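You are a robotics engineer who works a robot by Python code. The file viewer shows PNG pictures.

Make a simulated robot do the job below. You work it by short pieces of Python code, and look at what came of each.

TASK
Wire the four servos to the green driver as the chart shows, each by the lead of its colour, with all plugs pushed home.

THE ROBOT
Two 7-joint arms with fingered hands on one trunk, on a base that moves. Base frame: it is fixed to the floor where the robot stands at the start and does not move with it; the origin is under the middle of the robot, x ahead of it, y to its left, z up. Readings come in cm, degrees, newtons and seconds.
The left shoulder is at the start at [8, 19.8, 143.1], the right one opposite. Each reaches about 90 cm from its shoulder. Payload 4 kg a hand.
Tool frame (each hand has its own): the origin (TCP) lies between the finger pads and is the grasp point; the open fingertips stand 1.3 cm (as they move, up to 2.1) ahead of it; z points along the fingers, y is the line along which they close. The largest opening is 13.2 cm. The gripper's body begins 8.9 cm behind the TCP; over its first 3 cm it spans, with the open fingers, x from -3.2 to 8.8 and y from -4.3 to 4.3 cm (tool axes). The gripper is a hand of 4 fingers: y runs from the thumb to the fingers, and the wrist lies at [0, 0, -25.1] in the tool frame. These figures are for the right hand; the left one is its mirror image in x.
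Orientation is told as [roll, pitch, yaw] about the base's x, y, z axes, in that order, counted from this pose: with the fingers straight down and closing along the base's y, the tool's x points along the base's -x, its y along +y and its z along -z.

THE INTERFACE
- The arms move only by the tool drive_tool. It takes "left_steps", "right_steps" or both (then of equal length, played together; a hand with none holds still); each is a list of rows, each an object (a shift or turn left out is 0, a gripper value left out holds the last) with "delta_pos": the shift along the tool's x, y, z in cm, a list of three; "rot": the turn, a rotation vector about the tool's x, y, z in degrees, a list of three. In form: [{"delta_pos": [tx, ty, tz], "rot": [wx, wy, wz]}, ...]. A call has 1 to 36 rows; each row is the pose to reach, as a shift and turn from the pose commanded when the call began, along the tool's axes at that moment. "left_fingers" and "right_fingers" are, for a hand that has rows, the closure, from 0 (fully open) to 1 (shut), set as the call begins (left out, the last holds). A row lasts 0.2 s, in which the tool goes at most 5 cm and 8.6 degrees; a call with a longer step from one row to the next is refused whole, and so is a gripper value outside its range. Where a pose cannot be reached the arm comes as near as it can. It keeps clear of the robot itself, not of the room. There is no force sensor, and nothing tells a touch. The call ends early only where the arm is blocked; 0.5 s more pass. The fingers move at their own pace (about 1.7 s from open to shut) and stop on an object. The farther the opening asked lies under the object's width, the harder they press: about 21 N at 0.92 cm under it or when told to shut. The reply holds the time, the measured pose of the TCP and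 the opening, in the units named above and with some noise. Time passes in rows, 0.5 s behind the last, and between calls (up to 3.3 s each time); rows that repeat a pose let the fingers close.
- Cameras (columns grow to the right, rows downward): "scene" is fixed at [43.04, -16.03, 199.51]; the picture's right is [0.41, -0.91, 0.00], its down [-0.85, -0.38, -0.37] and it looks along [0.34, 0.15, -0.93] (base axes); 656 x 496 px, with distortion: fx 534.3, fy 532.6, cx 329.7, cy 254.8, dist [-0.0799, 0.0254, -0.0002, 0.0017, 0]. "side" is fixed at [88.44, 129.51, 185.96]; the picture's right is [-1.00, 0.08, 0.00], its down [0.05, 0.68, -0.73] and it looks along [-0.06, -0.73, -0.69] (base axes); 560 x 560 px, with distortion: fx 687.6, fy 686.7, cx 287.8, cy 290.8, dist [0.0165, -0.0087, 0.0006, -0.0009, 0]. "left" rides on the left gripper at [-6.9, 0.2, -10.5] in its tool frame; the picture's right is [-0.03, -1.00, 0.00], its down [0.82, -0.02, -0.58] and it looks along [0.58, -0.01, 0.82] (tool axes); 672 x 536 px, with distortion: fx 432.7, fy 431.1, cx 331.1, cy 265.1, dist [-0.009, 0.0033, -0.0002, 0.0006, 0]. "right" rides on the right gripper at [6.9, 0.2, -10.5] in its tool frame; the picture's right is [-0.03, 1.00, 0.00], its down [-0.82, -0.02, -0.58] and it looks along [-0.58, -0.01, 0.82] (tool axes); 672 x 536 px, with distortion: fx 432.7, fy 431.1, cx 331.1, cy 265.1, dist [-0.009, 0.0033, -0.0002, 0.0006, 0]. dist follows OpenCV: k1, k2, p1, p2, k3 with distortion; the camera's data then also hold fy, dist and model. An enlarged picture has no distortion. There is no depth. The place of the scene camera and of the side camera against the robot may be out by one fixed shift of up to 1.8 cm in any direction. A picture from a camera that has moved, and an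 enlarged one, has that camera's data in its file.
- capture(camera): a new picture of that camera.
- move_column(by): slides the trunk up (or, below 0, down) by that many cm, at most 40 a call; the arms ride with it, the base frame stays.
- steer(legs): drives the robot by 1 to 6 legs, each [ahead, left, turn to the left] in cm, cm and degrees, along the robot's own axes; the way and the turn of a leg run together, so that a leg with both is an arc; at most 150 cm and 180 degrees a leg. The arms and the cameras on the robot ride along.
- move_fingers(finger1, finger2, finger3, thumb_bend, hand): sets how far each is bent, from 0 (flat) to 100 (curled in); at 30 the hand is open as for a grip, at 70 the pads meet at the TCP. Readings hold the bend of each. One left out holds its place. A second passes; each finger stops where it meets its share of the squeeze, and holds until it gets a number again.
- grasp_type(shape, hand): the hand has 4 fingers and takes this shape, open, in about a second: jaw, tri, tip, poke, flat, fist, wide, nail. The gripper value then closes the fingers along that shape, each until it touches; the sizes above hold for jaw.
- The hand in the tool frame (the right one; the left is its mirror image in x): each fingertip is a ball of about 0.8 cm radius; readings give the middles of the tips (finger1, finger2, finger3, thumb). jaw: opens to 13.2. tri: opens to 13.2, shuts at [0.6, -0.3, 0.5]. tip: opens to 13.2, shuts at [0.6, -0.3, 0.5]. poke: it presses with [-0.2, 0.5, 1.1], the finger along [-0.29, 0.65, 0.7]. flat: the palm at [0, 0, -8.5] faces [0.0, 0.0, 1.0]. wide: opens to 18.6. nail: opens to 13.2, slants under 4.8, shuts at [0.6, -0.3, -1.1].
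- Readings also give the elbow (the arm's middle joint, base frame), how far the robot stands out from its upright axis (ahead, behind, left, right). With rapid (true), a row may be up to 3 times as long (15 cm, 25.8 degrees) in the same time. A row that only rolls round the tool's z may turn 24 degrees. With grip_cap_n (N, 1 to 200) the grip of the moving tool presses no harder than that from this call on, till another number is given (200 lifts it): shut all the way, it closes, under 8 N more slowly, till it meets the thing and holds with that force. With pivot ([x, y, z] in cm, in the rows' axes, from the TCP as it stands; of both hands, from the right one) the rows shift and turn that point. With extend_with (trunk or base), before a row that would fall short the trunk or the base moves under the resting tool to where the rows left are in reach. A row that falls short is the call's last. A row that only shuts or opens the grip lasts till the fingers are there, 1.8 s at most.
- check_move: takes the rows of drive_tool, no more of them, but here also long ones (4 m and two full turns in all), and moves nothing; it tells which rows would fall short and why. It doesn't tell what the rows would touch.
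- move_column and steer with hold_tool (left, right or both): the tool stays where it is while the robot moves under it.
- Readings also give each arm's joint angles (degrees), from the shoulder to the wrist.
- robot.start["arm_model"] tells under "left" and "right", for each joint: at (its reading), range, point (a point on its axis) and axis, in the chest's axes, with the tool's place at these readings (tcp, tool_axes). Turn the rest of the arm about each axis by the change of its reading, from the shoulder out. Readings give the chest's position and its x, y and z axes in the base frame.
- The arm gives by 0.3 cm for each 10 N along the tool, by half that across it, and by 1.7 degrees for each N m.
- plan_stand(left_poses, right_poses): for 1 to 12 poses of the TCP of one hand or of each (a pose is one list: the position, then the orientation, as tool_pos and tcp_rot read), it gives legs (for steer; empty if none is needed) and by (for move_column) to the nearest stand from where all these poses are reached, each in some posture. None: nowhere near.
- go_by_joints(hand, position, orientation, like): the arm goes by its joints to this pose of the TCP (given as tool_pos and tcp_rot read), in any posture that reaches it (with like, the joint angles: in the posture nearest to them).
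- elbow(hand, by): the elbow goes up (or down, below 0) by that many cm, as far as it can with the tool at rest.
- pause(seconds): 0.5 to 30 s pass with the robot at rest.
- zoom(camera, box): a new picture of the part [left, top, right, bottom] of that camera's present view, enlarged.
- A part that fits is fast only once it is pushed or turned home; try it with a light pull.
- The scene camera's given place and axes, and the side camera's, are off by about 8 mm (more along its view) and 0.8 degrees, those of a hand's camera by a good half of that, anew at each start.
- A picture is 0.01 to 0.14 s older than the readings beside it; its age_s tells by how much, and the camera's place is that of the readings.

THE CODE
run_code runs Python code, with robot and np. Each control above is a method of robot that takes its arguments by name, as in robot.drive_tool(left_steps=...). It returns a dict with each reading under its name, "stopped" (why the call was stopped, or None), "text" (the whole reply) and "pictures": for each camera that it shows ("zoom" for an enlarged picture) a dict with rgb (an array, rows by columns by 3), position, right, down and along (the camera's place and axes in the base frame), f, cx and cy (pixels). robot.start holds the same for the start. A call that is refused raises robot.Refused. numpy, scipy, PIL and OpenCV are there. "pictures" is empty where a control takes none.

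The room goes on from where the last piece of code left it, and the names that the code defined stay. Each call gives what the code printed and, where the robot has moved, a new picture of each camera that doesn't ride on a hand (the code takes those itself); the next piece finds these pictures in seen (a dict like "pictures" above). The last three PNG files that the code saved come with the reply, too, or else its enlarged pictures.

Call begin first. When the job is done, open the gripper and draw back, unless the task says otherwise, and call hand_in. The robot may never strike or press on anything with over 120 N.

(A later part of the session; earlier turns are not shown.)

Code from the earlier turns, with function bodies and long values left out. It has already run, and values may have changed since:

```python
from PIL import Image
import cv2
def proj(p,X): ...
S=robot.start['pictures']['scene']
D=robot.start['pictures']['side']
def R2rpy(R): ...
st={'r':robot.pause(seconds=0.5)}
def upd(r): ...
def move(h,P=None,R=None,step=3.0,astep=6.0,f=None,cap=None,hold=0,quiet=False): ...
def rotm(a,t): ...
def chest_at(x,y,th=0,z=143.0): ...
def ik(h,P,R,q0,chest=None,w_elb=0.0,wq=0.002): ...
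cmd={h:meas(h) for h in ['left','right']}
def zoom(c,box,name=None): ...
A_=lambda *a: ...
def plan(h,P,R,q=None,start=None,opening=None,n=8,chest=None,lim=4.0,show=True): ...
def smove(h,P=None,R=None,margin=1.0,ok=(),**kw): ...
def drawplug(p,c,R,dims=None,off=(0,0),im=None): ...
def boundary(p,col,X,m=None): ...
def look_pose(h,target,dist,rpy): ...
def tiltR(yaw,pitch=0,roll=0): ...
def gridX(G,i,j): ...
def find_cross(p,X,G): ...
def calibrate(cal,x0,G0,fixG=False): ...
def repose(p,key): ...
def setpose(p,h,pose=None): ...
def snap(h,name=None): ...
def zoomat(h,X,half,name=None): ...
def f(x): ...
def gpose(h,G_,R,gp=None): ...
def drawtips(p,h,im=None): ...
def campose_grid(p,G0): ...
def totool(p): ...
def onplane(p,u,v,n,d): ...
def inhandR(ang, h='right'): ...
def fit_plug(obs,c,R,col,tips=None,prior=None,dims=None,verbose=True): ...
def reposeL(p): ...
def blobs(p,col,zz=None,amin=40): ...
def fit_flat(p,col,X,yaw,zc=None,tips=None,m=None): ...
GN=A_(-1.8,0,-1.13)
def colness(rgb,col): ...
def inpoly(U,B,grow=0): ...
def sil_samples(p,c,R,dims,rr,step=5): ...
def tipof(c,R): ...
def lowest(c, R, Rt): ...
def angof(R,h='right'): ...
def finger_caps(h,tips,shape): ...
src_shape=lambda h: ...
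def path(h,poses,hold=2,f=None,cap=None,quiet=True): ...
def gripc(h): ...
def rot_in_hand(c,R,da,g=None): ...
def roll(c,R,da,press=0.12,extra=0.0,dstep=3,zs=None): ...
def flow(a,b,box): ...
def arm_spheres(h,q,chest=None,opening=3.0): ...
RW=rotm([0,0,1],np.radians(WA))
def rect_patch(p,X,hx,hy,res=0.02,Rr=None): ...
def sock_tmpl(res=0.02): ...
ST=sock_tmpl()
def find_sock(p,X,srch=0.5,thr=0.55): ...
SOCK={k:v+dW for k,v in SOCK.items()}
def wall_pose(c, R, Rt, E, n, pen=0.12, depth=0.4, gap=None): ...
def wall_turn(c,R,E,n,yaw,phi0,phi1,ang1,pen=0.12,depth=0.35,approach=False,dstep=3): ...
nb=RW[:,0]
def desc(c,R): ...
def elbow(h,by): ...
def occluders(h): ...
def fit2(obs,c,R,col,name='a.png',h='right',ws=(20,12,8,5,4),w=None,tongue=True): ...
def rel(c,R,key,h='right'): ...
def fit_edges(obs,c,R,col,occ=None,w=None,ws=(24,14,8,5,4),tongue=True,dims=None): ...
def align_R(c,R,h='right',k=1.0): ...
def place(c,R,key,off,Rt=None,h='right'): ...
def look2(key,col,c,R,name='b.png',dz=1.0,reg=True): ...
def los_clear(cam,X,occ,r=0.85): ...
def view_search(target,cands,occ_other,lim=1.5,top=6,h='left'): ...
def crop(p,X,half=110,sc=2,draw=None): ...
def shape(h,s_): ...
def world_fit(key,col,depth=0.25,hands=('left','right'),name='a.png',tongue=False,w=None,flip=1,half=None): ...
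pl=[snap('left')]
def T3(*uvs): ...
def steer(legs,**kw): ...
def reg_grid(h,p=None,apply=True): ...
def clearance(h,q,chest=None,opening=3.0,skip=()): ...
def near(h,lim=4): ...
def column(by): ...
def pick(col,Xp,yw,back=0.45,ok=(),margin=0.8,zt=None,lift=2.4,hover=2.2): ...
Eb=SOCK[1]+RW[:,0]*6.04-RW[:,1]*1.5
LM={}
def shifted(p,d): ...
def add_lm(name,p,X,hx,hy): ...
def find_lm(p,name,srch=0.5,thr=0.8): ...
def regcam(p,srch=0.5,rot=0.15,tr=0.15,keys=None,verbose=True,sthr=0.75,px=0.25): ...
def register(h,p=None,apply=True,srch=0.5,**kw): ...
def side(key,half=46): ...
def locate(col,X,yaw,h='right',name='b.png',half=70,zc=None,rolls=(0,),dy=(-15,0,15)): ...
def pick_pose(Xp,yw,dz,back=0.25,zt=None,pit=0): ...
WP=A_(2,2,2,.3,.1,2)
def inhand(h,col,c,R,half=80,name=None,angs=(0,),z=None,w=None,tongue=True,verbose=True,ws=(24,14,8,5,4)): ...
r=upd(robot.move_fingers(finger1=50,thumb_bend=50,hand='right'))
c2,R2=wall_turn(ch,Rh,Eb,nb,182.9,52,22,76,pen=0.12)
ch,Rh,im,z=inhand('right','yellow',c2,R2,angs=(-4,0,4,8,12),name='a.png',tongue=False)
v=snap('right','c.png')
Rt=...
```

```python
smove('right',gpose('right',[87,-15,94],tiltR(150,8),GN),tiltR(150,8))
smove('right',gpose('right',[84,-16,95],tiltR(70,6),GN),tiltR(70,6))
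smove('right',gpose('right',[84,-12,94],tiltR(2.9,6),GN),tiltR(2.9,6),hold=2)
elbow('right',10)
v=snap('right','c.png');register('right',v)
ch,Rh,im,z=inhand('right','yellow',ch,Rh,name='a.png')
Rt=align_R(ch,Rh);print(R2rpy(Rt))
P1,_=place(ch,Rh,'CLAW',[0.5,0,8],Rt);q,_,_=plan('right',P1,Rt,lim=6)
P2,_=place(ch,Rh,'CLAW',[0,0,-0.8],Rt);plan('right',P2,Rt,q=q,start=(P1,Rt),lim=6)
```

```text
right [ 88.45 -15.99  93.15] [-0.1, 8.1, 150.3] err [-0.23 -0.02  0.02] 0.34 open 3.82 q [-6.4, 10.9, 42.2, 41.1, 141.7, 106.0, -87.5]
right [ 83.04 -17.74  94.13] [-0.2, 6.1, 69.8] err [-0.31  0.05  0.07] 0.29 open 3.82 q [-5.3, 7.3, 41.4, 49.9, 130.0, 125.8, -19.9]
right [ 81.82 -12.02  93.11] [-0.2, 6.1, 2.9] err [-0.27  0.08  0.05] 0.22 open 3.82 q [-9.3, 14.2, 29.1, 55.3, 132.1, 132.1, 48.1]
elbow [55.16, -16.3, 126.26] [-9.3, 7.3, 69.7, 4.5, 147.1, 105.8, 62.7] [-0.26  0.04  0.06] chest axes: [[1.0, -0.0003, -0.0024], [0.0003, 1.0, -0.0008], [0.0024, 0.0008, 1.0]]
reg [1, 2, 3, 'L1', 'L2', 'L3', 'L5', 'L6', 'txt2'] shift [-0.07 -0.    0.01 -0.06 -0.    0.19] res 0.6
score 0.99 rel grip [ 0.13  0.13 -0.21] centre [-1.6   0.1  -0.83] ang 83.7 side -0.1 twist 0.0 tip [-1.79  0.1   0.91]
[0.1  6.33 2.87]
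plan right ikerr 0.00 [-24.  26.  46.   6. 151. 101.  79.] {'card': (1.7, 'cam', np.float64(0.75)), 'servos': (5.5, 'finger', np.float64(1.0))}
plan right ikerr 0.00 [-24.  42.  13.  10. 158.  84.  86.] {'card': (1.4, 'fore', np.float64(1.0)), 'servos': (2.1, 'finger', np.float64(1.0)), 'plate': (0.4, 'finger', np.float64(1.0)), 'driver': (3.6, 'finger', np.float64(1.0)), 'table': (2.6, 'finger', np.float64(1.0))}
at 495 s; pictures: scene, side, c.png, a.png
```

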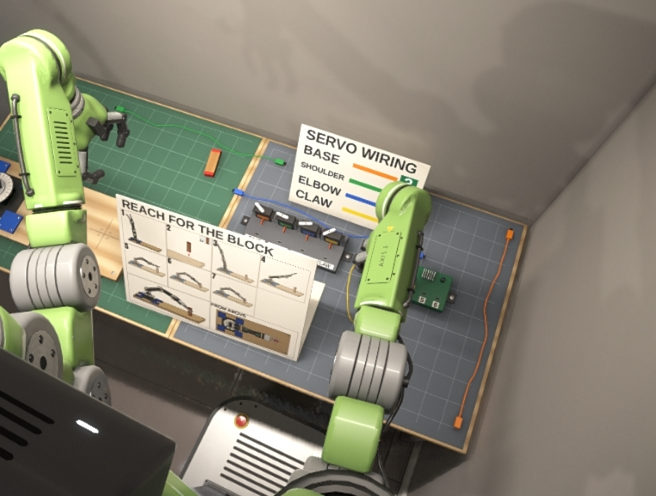

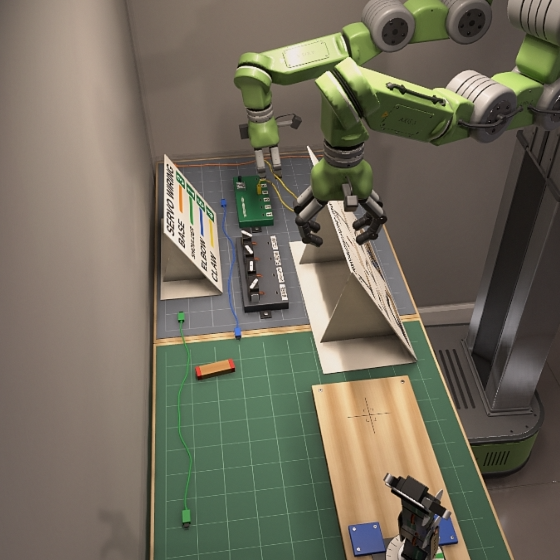

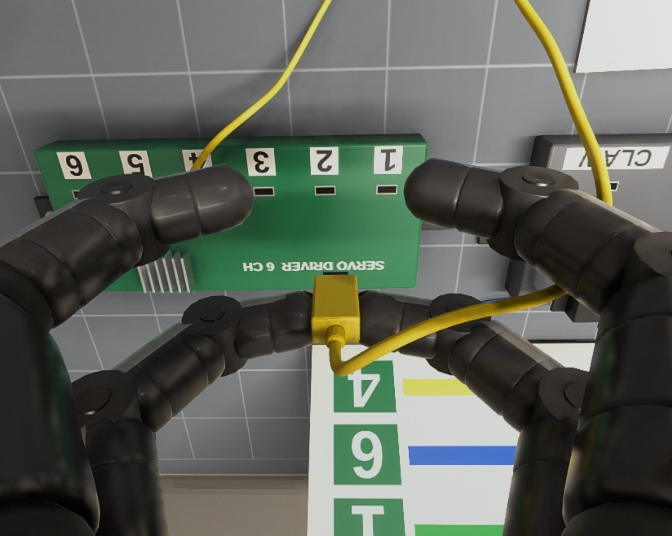

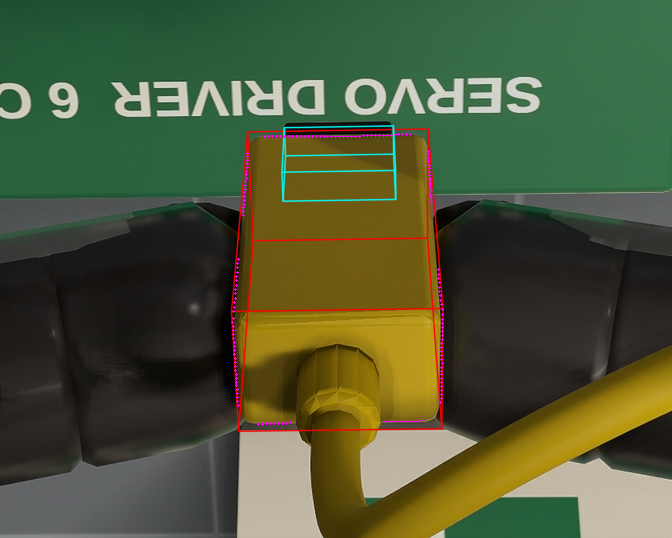

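```python
smove('left',[72,22,116],tiltR(90,20),f=0.2,hold=3,margin=2);pl=[snap('left')]
smove('left',[84,24,114],tiltR(70,20),hold=3,margin=2);pl.append(snap('left'))
for i,p in enumerate(pl):
    im=cv2.resize(p['rgb'],None,fx=1.5,fy=1.5,interpolation=cv2.INTER_CUBIC)
    for X in[(74,-0.8,106.5),(72.1,20,106.5),(70.5,7.3,98)]: cv2.circle(im,tuple(((proj(p,X)+.5)*1.5).astype(int).tolist()),5,(255,0,0),1)
    Image.fromarray(im).save('ab'[i]+'.png')
```

```text
Traceback (most recent call last):
  File "code96", line 1, in <module>
    smove('left',[72,22,116],tiltR(90,20),f=0.2,hold=3,margin=2);pl=[snap('left')]
    ~~~~~^^^^^^^^^^^^^^^^^^^^^^^^^^^^^^^^^^^^^^^^^^^^^^^^^^^^^^^
  File "code19", line 57, in smove
    if bad or em>0.5: raise RuntimeError(f'unsafe {bad} ikerr {em:.2f} q {q.round(0)}')
                      ^^^^^^^^^^^^^^^^^^^^^^^^^^^^^^^^^^^^^^^^^^^^^^^^^^^^^^^^^^^^^^^^^
RuntimeError: unsafe {} ikerr 3.80 q [ 17. -34.  94.  62. 131. 163. -77.]
at 495 s; pictures: none, as the robot has not moved
```

```python
import inspect
S1=robot.capture(camera='scene')['pictures']['scene'];D1=robot.capture(camera='side')['pictures']['side']
Image.fromarray(S1['rgb']).resize((1312,992)).save('a.png');Image.fromarray(D1['rgb']).resize((1120,1120)).save('b.png')
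p=snap('right','c.png')
print(S1['position'],D1['position'],S['position'],D['position'])
```

```text
[ 43.04 -16.03 199.51] [ 88.44 129.51 185.96] [ 43.04 -16.03 199.51] [ 88.44 129.51 185.96]
at 495 s; pictures: a.png, b.png, c.png
```

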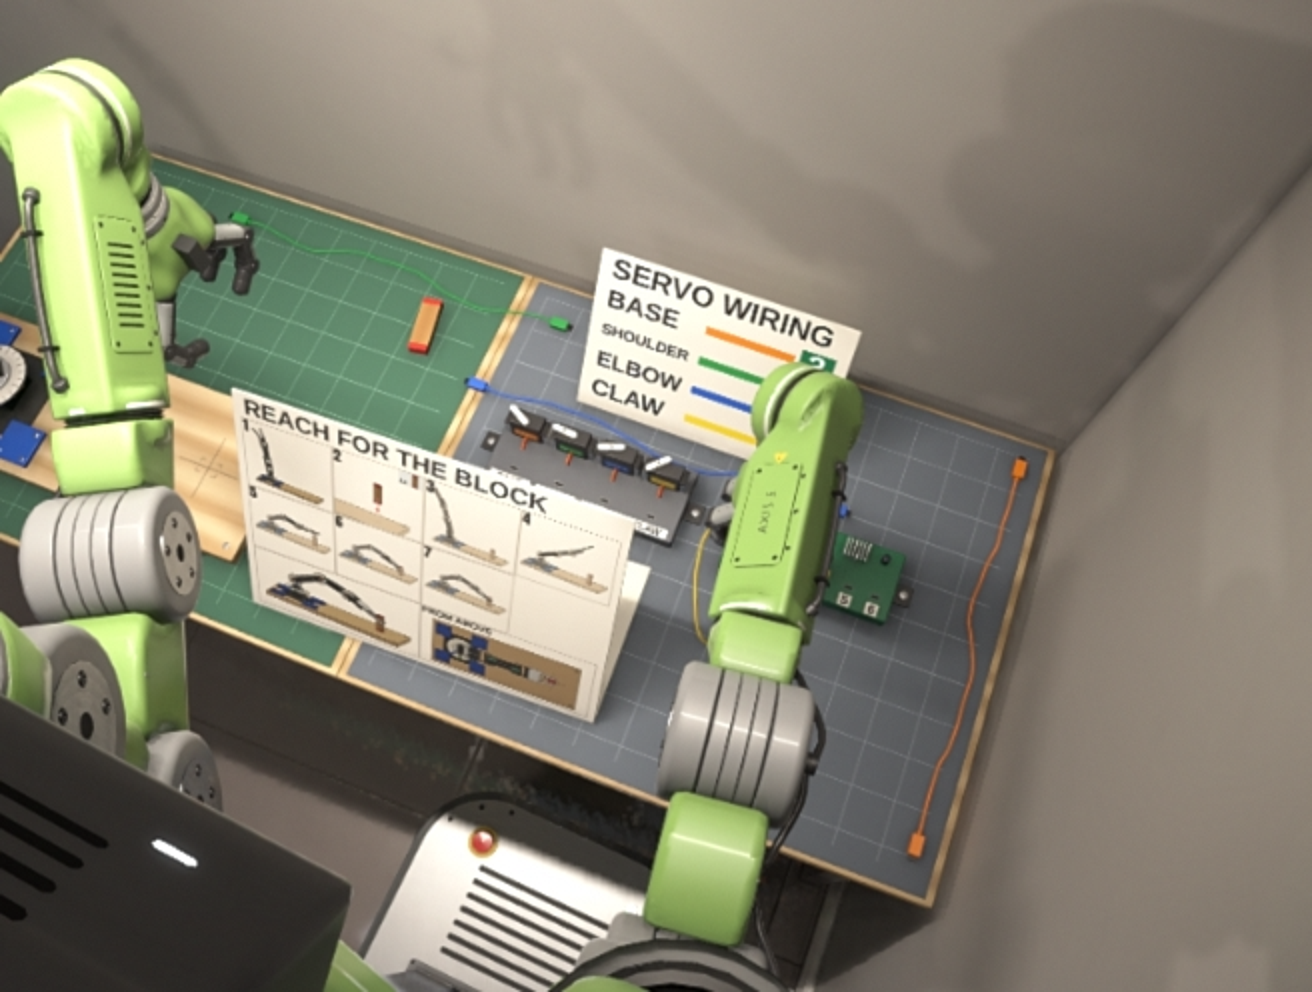

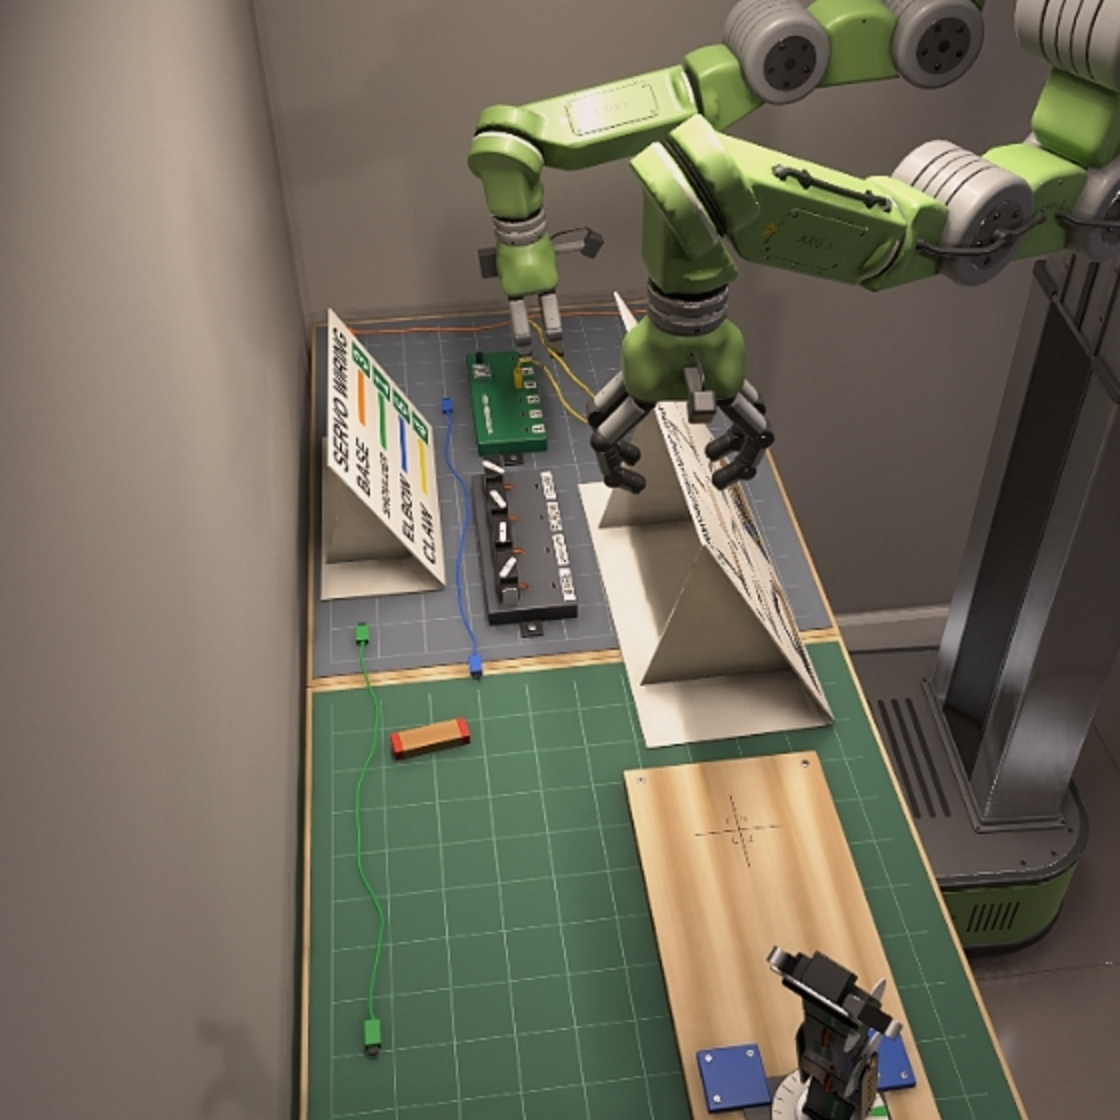

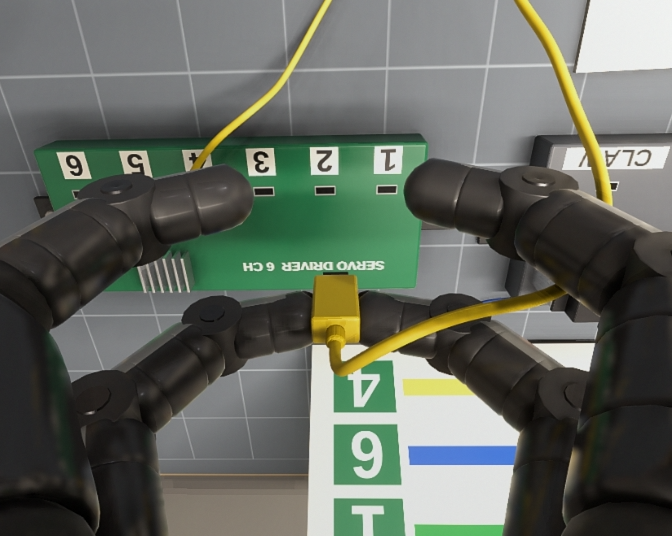

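```python
smove('right',P1+[0.8,-6,0.5],Rt,step=2,hold=1)
smove('right',P1,Rt,step=2,hold=4)
p=snap('right','a.png')
z=zoom('side',[200,20,400,220],'b.png')
print(near('right'))
z=zoom('scene',[250,150,450,300],'c.png')
```

```text
right [83.09 -4.19 91.88] [0.3, 6.1, 2.9] err [-0.06  0.01 -0.11] 0.31 open 3.82 q [-17.5, 16.8, 50.4, 17.9, 145.9, 110.6, 68.6]
right [82.22  1.95 91.49] [0.4, 6.1, 2.9] err [-0.13  0.15  0.  ] 0.38 open 3.82 q [-23.9, 22.6, 43.1, 18.1, 147.6, 108.5, 76.0]
   near {'card': (1.6, 'cam')}
{'card': (1.6, 'cam')}
at 499 s; pictures: scene, side, a.png, b.png, c.png
```

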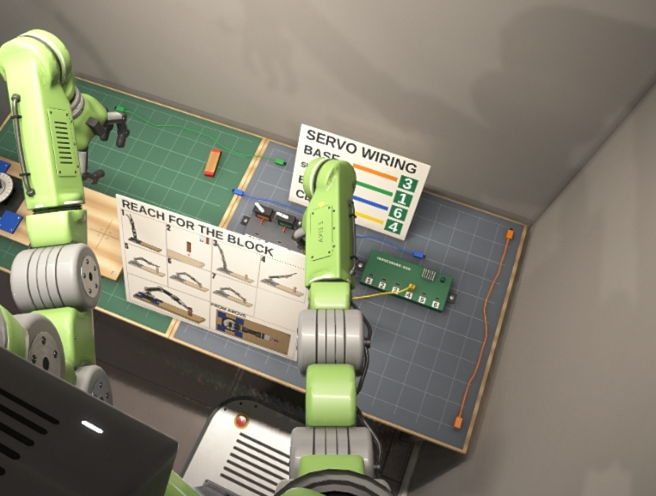

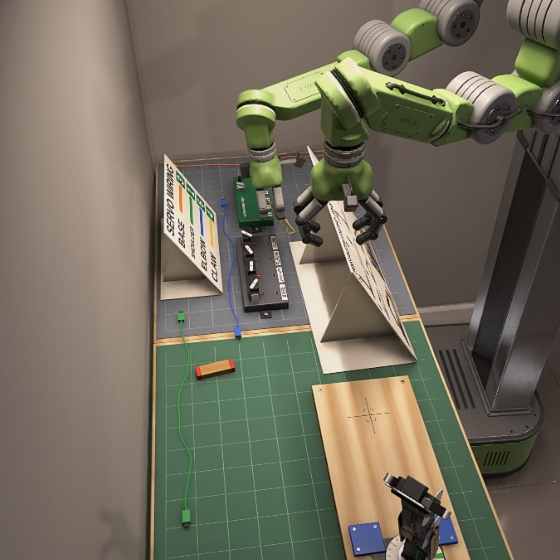

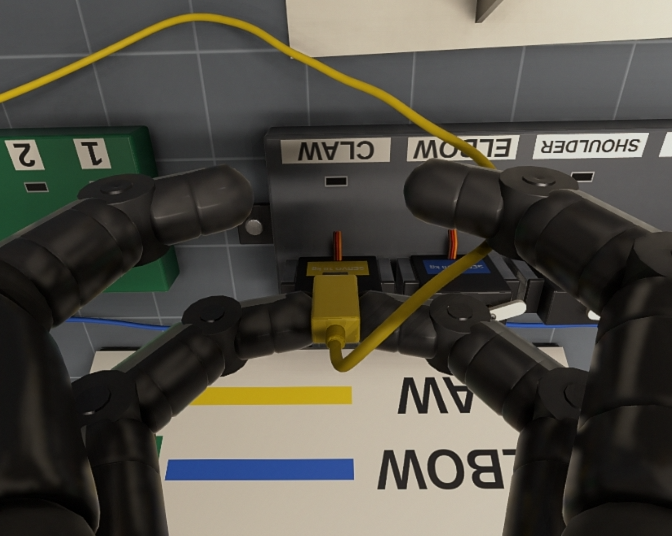

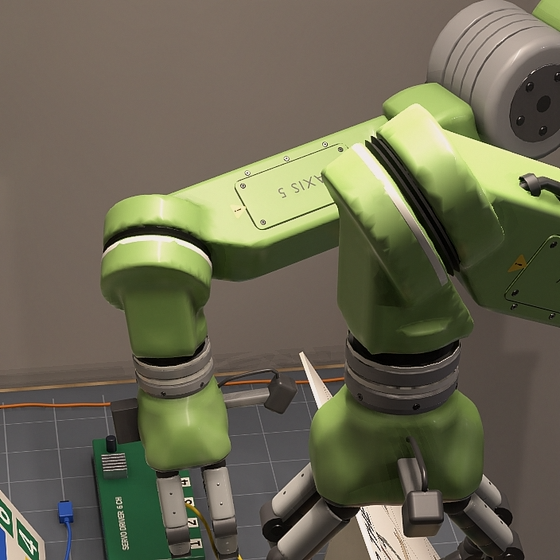

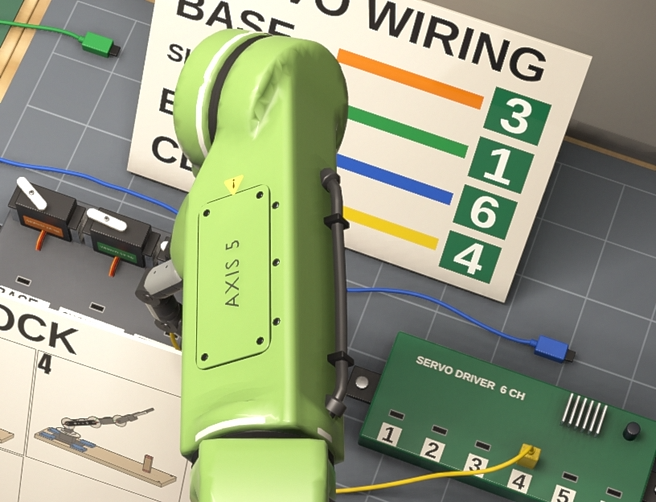

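```python
print(register('right',apply=False))
print({k:(v[0] if isinstance(v,(tuple,list)) else v) for k,v in LM.items()})
```

```text
reg [2, 'CLAW', 'SHOULDER', 'L1', 'L2'] shift [ 0.08 -0.   -0.06  0.21  0.01  0.08] res 1.5
[ 0.08 -0.   -0.06  0.21  0.01  0.08]
{'L1': array([82.6 , -9.36, 82.39]), 'L2': array([ 82.76, -12.56,  82.39]), 'L3': array([ 82.93, -15.76,  82.39]), 'L4': array([ 83.09, -18.95,  82.39]), 'L5': array([ 83.25, -22.15,  82.39]), 'L6': array([ 83.41, -25.34,  82.39]), 'txt': array([ 88.62, -11.46,  82.39]), 'txt2': array([ 88.82, -15.46,  82.39])}
at 499 s; pictures: none, as the robot has not moved
```

```python
p=snap('right');pc,_,x=regcam(p,0.5,rot=0.3,tr=0.2)
register('right',p,rot=0.3,tr=0.2)
im=add_lm('CLAWl',pc,SOCK['CLAW']+RW@A_(-1.5,0,0),0.65,1.3)
im2,_=rect_patch(pc,SOCK['CLAW']+RW@A_(0,0,0),3,4)
Image.fromarray(im2).save('c.png')
Rt=align_R(ch,Rh)
smove('right',*place(ch,Rh,'CLAW',[0.3,0,4.5],Rt),step=1.5,hold=1,ok=('plate','servos'))
smove('right',*place(ch,Rh,'CLAW',[0,0,1.5],Rt),step=1.0,hold=4,ok=('plate','servos'),margin=0.5)
p=snap('right','a.png');register('right',p)
ch,Rh,im,z=inhand('right','yellow',ch,Rh,name='b.png');rel(ch,Rh,'CLAW')
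z=zoom('side',[200,20,400,220],'c.png')
```

```text
reg [2, 'CLAW', 'SHOULDER', 'L1', 'L2'] shift [ 0.08 -0.01 -0.06  0.26  0.01  0.1 ] res 1.5
reg [2, 'CLAW', 'SHOULDER', 'L1', 'L2'] shift [ 0.08 -0.01 -0.06  0.26  0.01  0.1 ] res 1.5
Traceback (most recent call last):
  File "code103", line 5, in <module>
    Image.fromarray(im2).save('c.png')
    ~~~~~~~~~~~~~~~^^^^^
TypeError: Cannot handle this data type: (1, 1, 3), <f4
at 499 s; pictures: none, as the robot has not moved
```

```python
Rt=align_R(ch,Rh)
smove('right',*place(ch,Rh,'CLAW',[0.3,0,4.5],Rt),step=1.5,hold=1,ok=('plate','servos'))
smove('right',*place(ch,Rh,'CLAW',[0,0,1.5],Rt),step=1.0,hold=4,ok=('plate','servos'),margin=0.5)
p=snap('right','a.png');register('right',p)
ch,Rh,im,z=inhand('right','yellow',ch,Rh,name='b.png');rel(ch,Rh,'CLAW')
z=zoom('side',[200,20,400,220],'c.png')
```

```text
right [81.83  2.01 88.03] [0.0, 6.3, 2.8] err [-0.32  0.22  0.04] 0.12 open 3.82 q [-24.1, 25.5, 35.2, 18.5, 150.6, 102.3, 79.2]
   near {'card': (3.0, 'cam')}
right [81.61  1.86 84.96] [0.0, 6.3, 2.8] err [-0.24  0.08 -0.03] 0.12 open 3.82 q [-24.3, 30.0, 27.3, 16.2, 153.9, 94.8, 82.4]
   near {'card': (2.0, 'fore'), 'servos': (2.8, 'finger'), 'plate': (2.8, 'finger')}
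reg ['CLAWl'] shift [-0.08  0.03 -0.03 -0.    0.    0.  ] res 0.0
score 1.00 rel grip [ 0.06  0.13 -0.27] centre [-1.54  0.1  -0.89] ang 84.5 side -0.2 twist -0.1 tip [-1.71  0.09  0.85]
tip-socket [-0.153, 0.031, 1.536] lean x -0.8 y -0.1 yaw -0.1
at 502 s; pictures: scene, side, a.png, b.png, c.png
```

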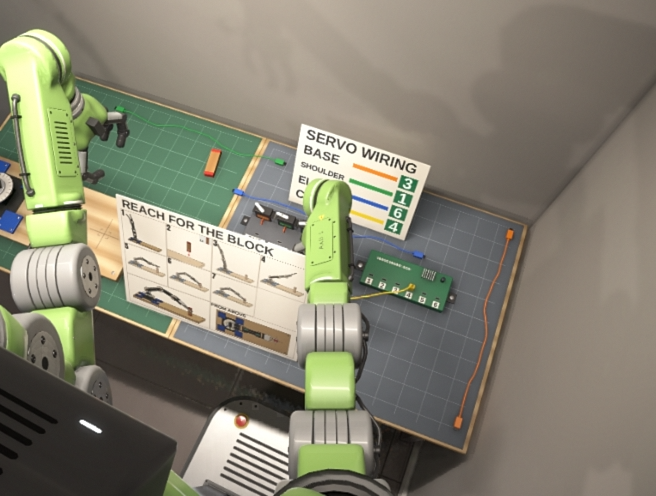

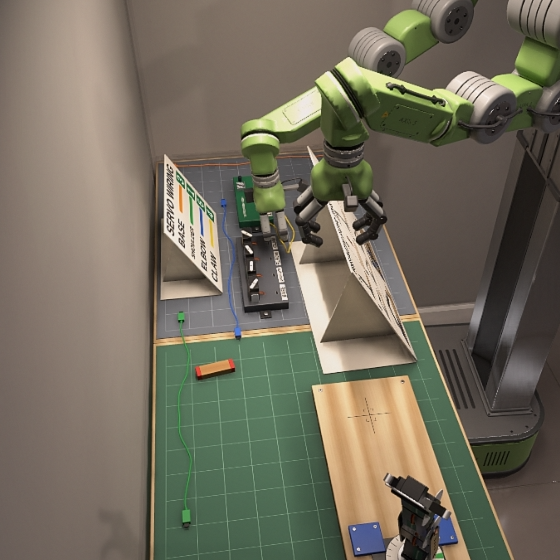

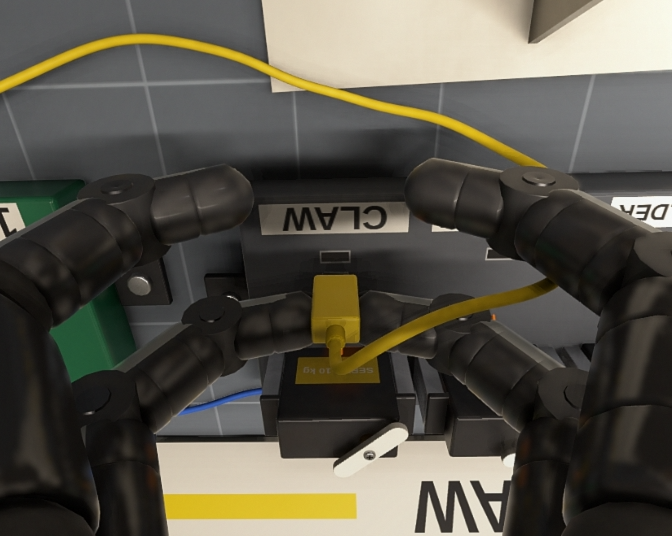

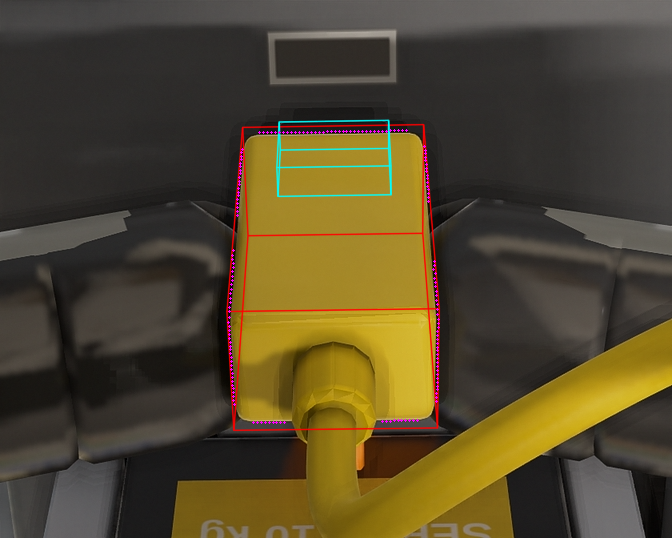

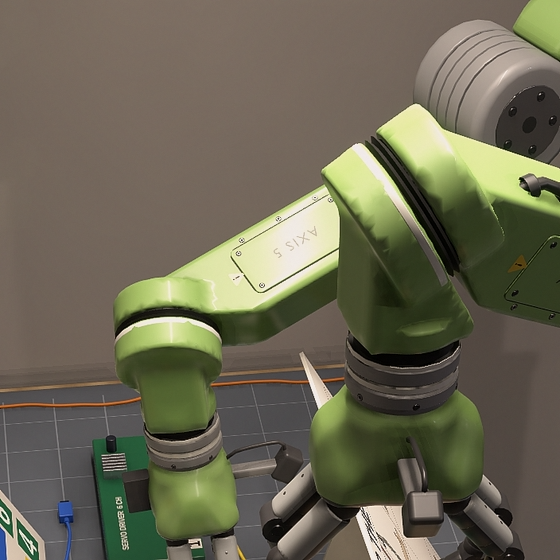

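```python
print(ST.shape)
z=zoomat('right',SOCK['CLAW'],60)
im,_=rect_patch(z,SOCK['CLAW'],0.84,1.14)
Image.fromarray(im.clip(0,255).astype(np.uint8)).resize((im.shape[1]*6,im.shape[0]*6),Image.NEAREST).save('a.png')
print(im.shape, im.mean(2)[:,57].round(0), im.mean(2)[42].round(0))
```

```text
(35, 65)
(85, 115, 3) [ 94.  94.  95.  97.  96.  96.  95.  96.  95.  96.  96.  96.  96.  96.  96.  95.  96.  95.  95.  96.  96.  96.  95.  94.  94.  94.  94.  94.  90.
 115. 169. 159. 133.  70.  46.  46.  47.  47.  46.  46.  47.  46.  46.  47.  45.  46.  46.  46.  46.  45.  53.  81. 103. 102.  69.  52.  44.  43.
  43.  45.  44.  45.  46.  46.  46.  46.  40.  40.  28.  26.  26.  26.  30.  39.  35.  35.  35.  35.  32. 159. 118. 120. 123. 124. 123.] [ 49.  48.  49.  48.  48.  48.  48.  49.  49.  48.  49.  49.  48.  48.  49.  48.  49.  48.  48.  47.  47.  49.  48.  48.  48.  47.  46.  45.  44.
  45.  47.  83. 103.  99.  51.  45.  45.  46.  46.  46.  46.  45.  46.  45.  46.  46.  47.  46.  46.  45.  46.  46.  46.  45.  47.  46.  47.  46.
  46.  47.  46.  46.  47.  47.  46.  47.  48.  46.  47.  46.  46.  46.  47.  47.  47.  48.  47.  46.  47.  47.  47.  46.  91. 101. 102.  53.  45.
  43.  43.  46.  47.  48.  47.  47.  48.  48.  48.  49.  48.  48.  48.  49.  49.  49.  48.  49.  50.  49.  48.  48.  49.  50.  49.  49.  49.]
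at 502 s; pictures: a.png
```

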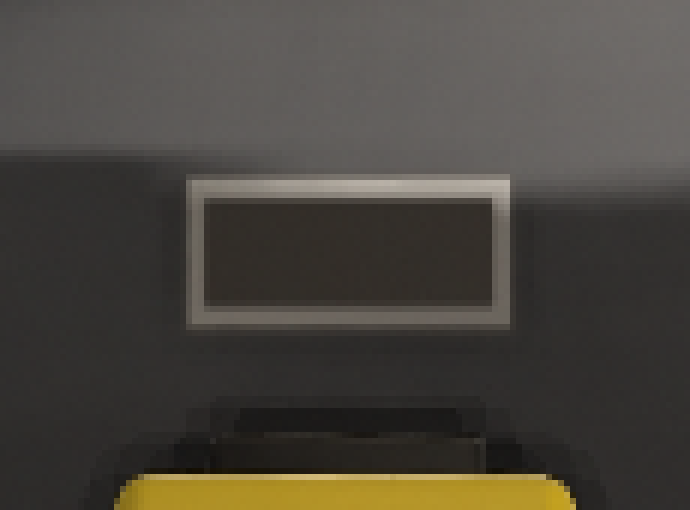

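```python
_find_sock0=find_sock
def _ring():
    a=np.arange(-0.34,0.341,0.02);b=np.arange(-0.64,0.641,0.02);A,B=np.meshgrid(a,b,indexing='ij')
    T=np.zeros(A.shape,np.float32);T[(abs(A)<=0.245)&(abs(B)<=0.545)]=1;T[(abs(A)<=0.185)&(abs(B)<=0.485)]=0
    return cv2.GaussianBlur(T,(0,0),1.0)
RING=_ring()
def find_ring(p,X,srch=0.5,thr=0.6):
    im,ins=rect_patch(p,X,0.34+srch,0.64+srch)
    if im is None or ins<0.98: return None
    g=np.log(im.mean(2)+20).astype(np.float32);g=cv2.morphologyEx(g,cv2.MORPH_TOPHAT,np.ones((9,9),np.uint8))
    r_=cv2.matchTemplate(g,RING,cv2.TM_CCOEFF_NORMED);i,j=np.unravel_index(r_.argmax(),r_.shape)
    if r_[i,j]<thr or not(0<i<r_.shape[0]-1 and 0<j<r_.shape[1]-1): return None
    sp=lambda a,b,c:0.5*(a-c)/(a-2*b+c)
    da=(i+sp(*r_[i-1:i+2,j])-(r_.shape[0]-1)/2)*0.02;db=(j+sp(*r_[i,j-1:j+2])-(r_.shape[1]-1)/2)*0.02
    return proj(p,X+da*RW[:,0]+db*RW[:,1]),r_[i,j],(da,db)
def find_sock(p,X,srch=0.5,thr=0.55):
    r_=_find_sock0(p,X,srch,thr)
    return r_ if r_ is not None else find_ring(p,X,srch,0.65)
print(find_ring(z,SOCK['CLAW']))
Rt=align_R(ch,Rh)
move('right',*place(ch,Rh,'CLAW',[0,0,0.6],Rt),step=0.5,hold=4)
z=zoomat('right',SOCK['CLAW'],80);print(find_ring(z,SOCK['CLAW']));register('right')
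ch,Rh,im,z=inhand('right','yellow',ch,Rh,name='b.png');rel(ch,Rh,'CLAW');print(find_ring(z,SOCK['CLAW']))
z=zoom('side',[250,100,350,200],'c.png')
```

```text
(array([336.34, 267.05]), np.float32(0.90491205), (np.float64(-0.009883504509925842), np.float64(0.012945512533187866)))
right [81.76  1.83 83.99] [-0.1, 5.3, 2.7] err [-0.15  0.05 -0.01] 0.46 open 3.82 q [-24.3, 30.7, 24.9, 16.8, 154.4, 92.3, 83.6]
(array([351.25, 263.29]), np.float32(0.853187), (np.float64(-0.03979309981688857), np.float64(0.10721252977848053)))
reg ['CLAW', 'CLAWl'] shift [-0.04 -0.1   0.17  0.   -0.02 -0.01] res 0.6
score 1.00 rel grip [ 0.05  0.13 -0.28] centre [-1.53  0.1  -0.91] ang 84.4 side -0.2 twist -0.1 tip [-1.7   0.09  0.83]
tip-socket [-0.052, -0.096, 0.78] lean x 0.1 y 0.0 yaw -0.0
None
at 504 s; pictures: scene, side, b.png, c.png
```

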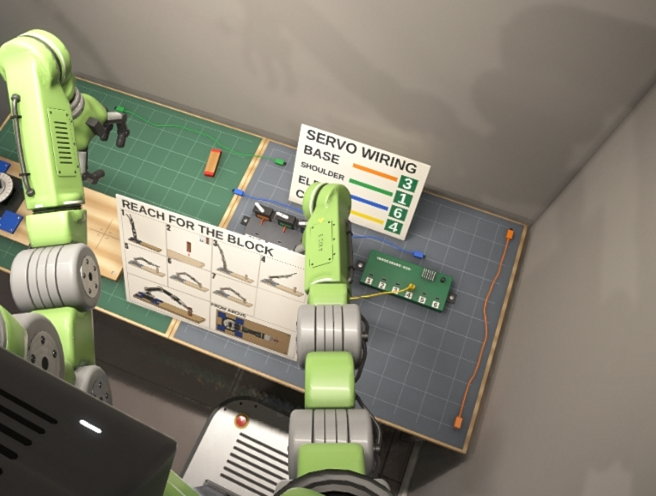

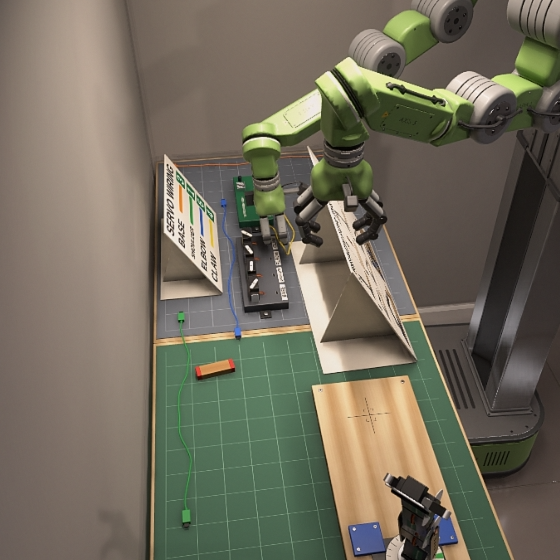

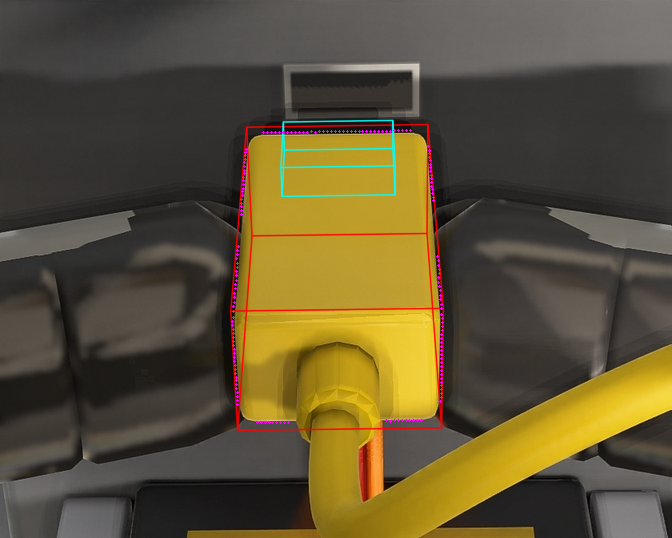

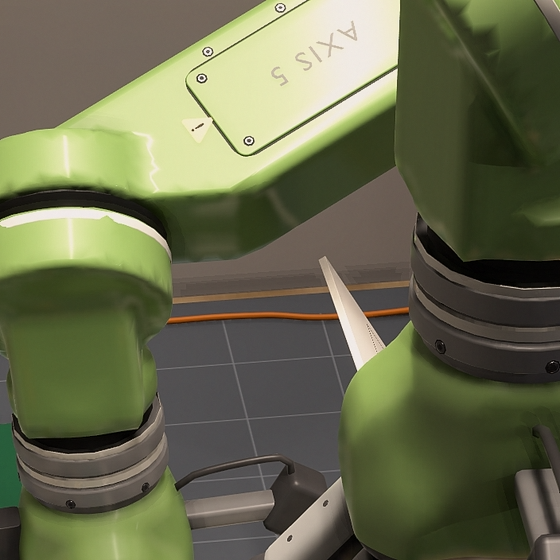

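```python
def sockfix(key,z=None,h='right',apply=True,half=60):
    # shift cmd in the plane (z kept) so that the seen rim matches the socket
    if z is None: z=zoomat(h,SOCK[key],half)
    r_=find_ring(z,SOCK[key],0.4,0.45)
    if r_ is None: print('no rim');return z
    print('rim off %.3f %.3f score %.2f'%(*r_[2],r_[1]))
    if apply: cmd[h]=(cmd[h][0]-RW@A_(*r_[2],0),cmd[h][1])
    return z
cmd['right']=(cmd['right'][0]-A_(0,0,0.1),cmd['right'][1])
sockfix('CLAW');rel(ch,Rh,'CLAW')
move('right',*place(ch,Rh,'CLAW',[0,0,0.3]),step=0.3,hold=4)
z=sockfix('CLAW',half=50);rel(ch,Rh,'CLAW')
def gam(z,name,g=0.6,box=None):
    im=(255*(z['rgb']/255.)**g).astype(np.uint8);Image.fromarray(im).save(name);return im
gam(z,'a.png');print(regcam(snap('right'),0.5)[2])
```

```text
rim off -0.046 0.012 score 0.79
tip-socket [-0.006, -0.108, 0.68] lean x 0.1 y 0.0 yaw -0.0
right [81.61  1.84 83.84] [-0.1, 5.4, 2.7] err [-0.31  0.06  0.16] 0.41 open 3.82 q [-24.4, 31.7, 23.5, 16.6, 154.8, 91.5, 84.0]
no rim
tip-socket [0.0, 0.0, 0.3] lean x 0.1 y 0.0 yaw -0.0
reg ['CLAW', 'ELBOW', 'CLAWl'] shift [-0.   -0.01  0.01 -0.03 -0.05 -0.08] res 2.1
[-0.   -0.01  0.01 -0.03 -0.05 -0.08]
at 505 s; pictures: scene, side, a.png
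```

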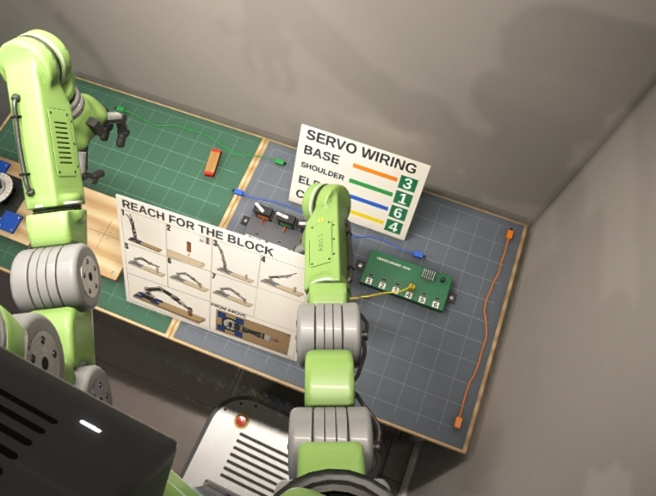

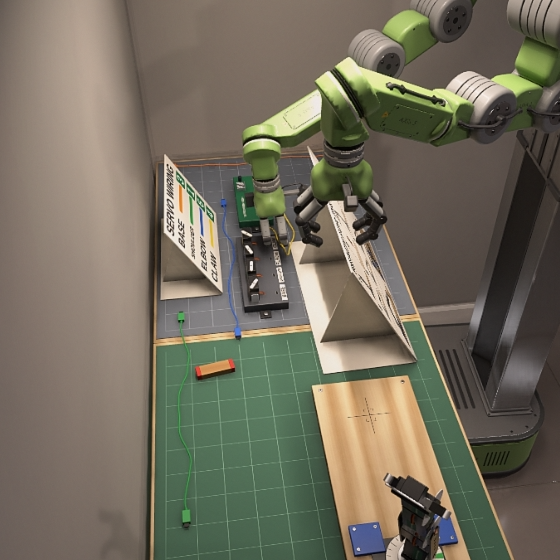

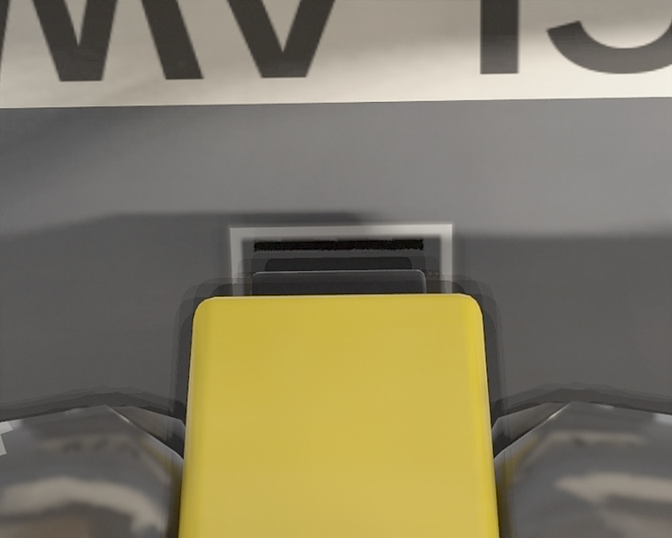

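```python
move('right',*place(ch,Rh,'CLAW',[0.015,0,0.05]),step=0.3,hold=3)
z=zoomat('right',SOCK['CLAW'],50);i1=gam(z,'a.png')
move('right',*place(ch,Rh,'CLAW',[0.015,0,-0.17]),step=0.15,hold=3)
z=zoomat('right',SOCK['CLAW'],50);i2=gam(z,'b.png')
print(regcam(snap('right'),0.5,keys=['CLAWl','ELBOW'])[2])
c2,R2,im,z=inhand('right','yellow',ch,Rh,name='c.png');rel(c2,R2,'CLAW')
```

```text
right [81.74  1.9  83.52] [-0.1, 5.4, 2.7] err [-0.19  0.12  0.09] 0.41 open 3.82 q [-24.4, 32.1, 22.7, 16.5, 155.0, 90.9, 84.2]
right [81.7   1.74 83.25] [-0.1, 5.4, 2.7] err [-0.23 -0.04  0.04] 0.41 open 3.82 q [-24.4, 32.7, 21.7, 16.5, 155.3, 90.3, 84.4]
reg ['ELBOW', 'CLAWl'] shift [-0.02 -0.02 -0.02  0.04 -0.01 -0.09] res 0.3
[-0.02 -0.02 -0.02  0.04 -0.01 -0.09]
score 1.00 rel grip [-0.12  0.12 -0.23] centre [-1.56  0.09 -1.1 ] ang 87.9 side 1.1 twist -1.1 tip [-1.62  0.12  0.65]
tip-socket [-0.041, 0.03, 0.025] lean x -3.4 y 1.2 yaw -1.1
at 507 s; pictures: scene, side, a.png, b.png, c.png
```

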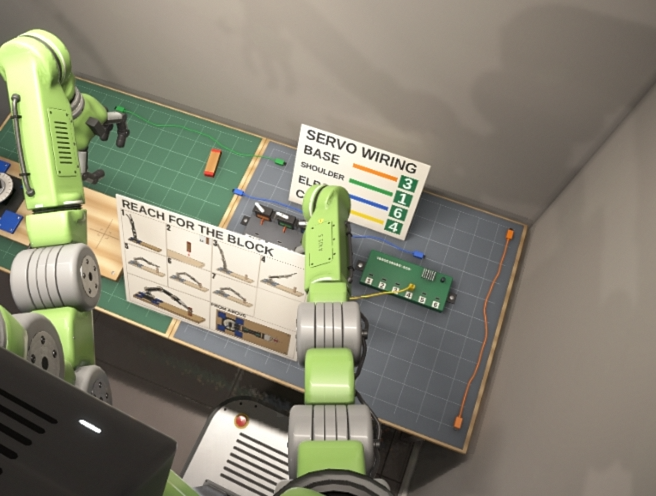

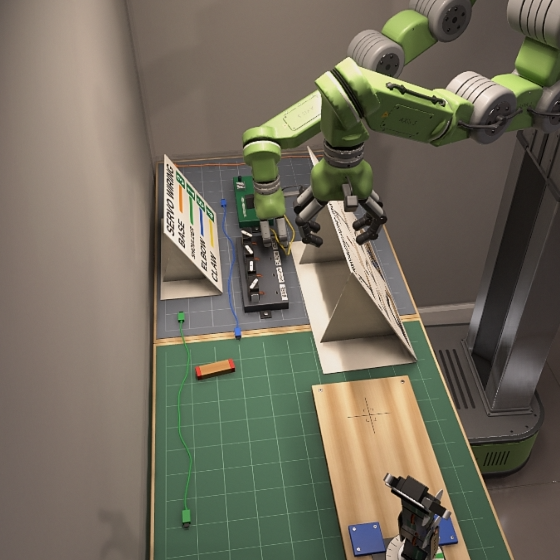

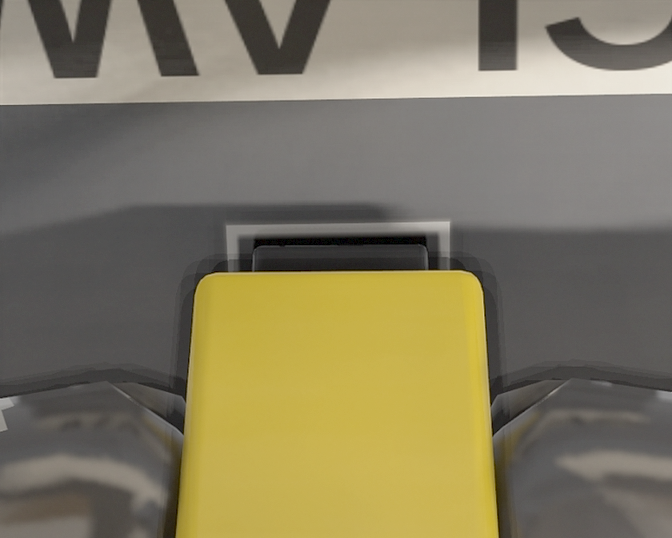

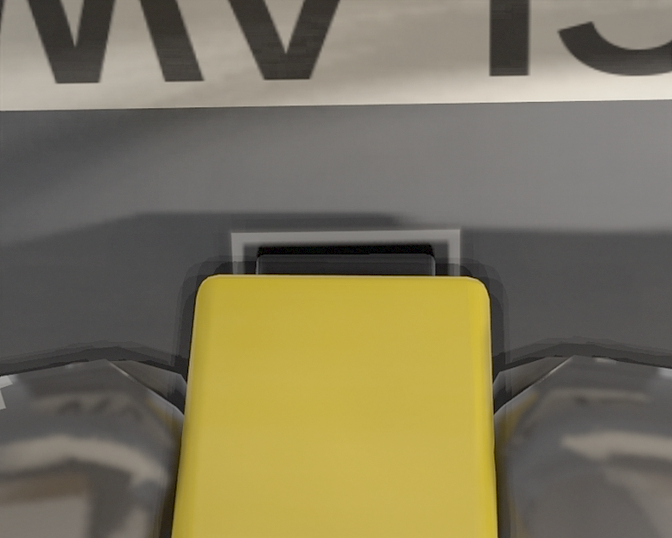

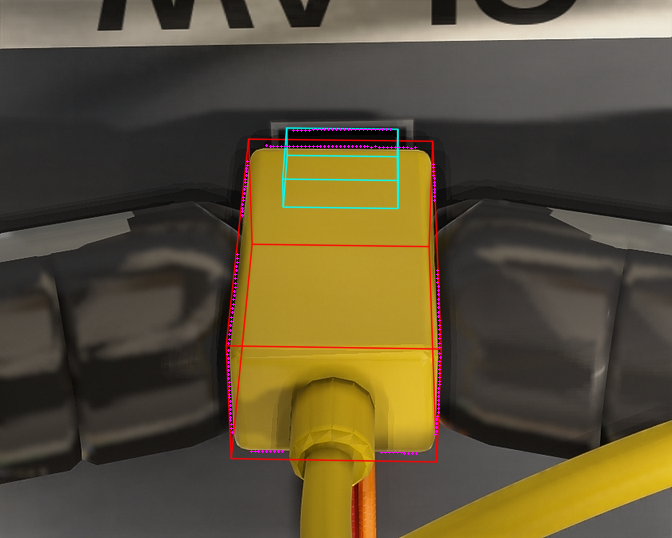

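```python
ch,Rh=c2,R2
z0=zoomat('right',SOCK['CLAW'],24);gam(z0,'a.png',0.5)
move('right',cmd['right'][0]+[0,0,0.3],step=0.15,hold=3)
z=zoomat('right',SOCK['CLAW'],24);gam(z,'b.png',0.5)
c2,R2,im,z=inhand('right','yellow',ch,Rh,name='c.png');rel(c2,R2,'CLAW')
print(st['r']['right_fingertips'],st['r']['right_bend'])
```

```text
right [81.7   1.95 83.56] [-0.1, 5.4, 2.7] err [-0.23  0.17  0.05] 0.41 open 3.82 q [-24.4, 32.0, 22.8, 16.6, 154.9, 91.1, 84.1]
score 1.00 rel grip [-0.11  0.12 -0.24] centre [-1.55  0.09 -1.08] ang 87.6 side 0.7 twist -1.0 tip [-1.63  0.12  0.66]
tip-socket [-0.04, 0.024, 0.306] lean x -3.1 y 0.9 yaw -1.0
[[1.83, 2.64, -0.37], [-1.8, 1.09, -1.04], [-1.79, -1.15, -0.93], [1.76, -2.63, -0.52]] [62.0, 73.0, 73.0, 50.0]
at 508 s; pictures: scene, side, a.png, b.png, c.png
```

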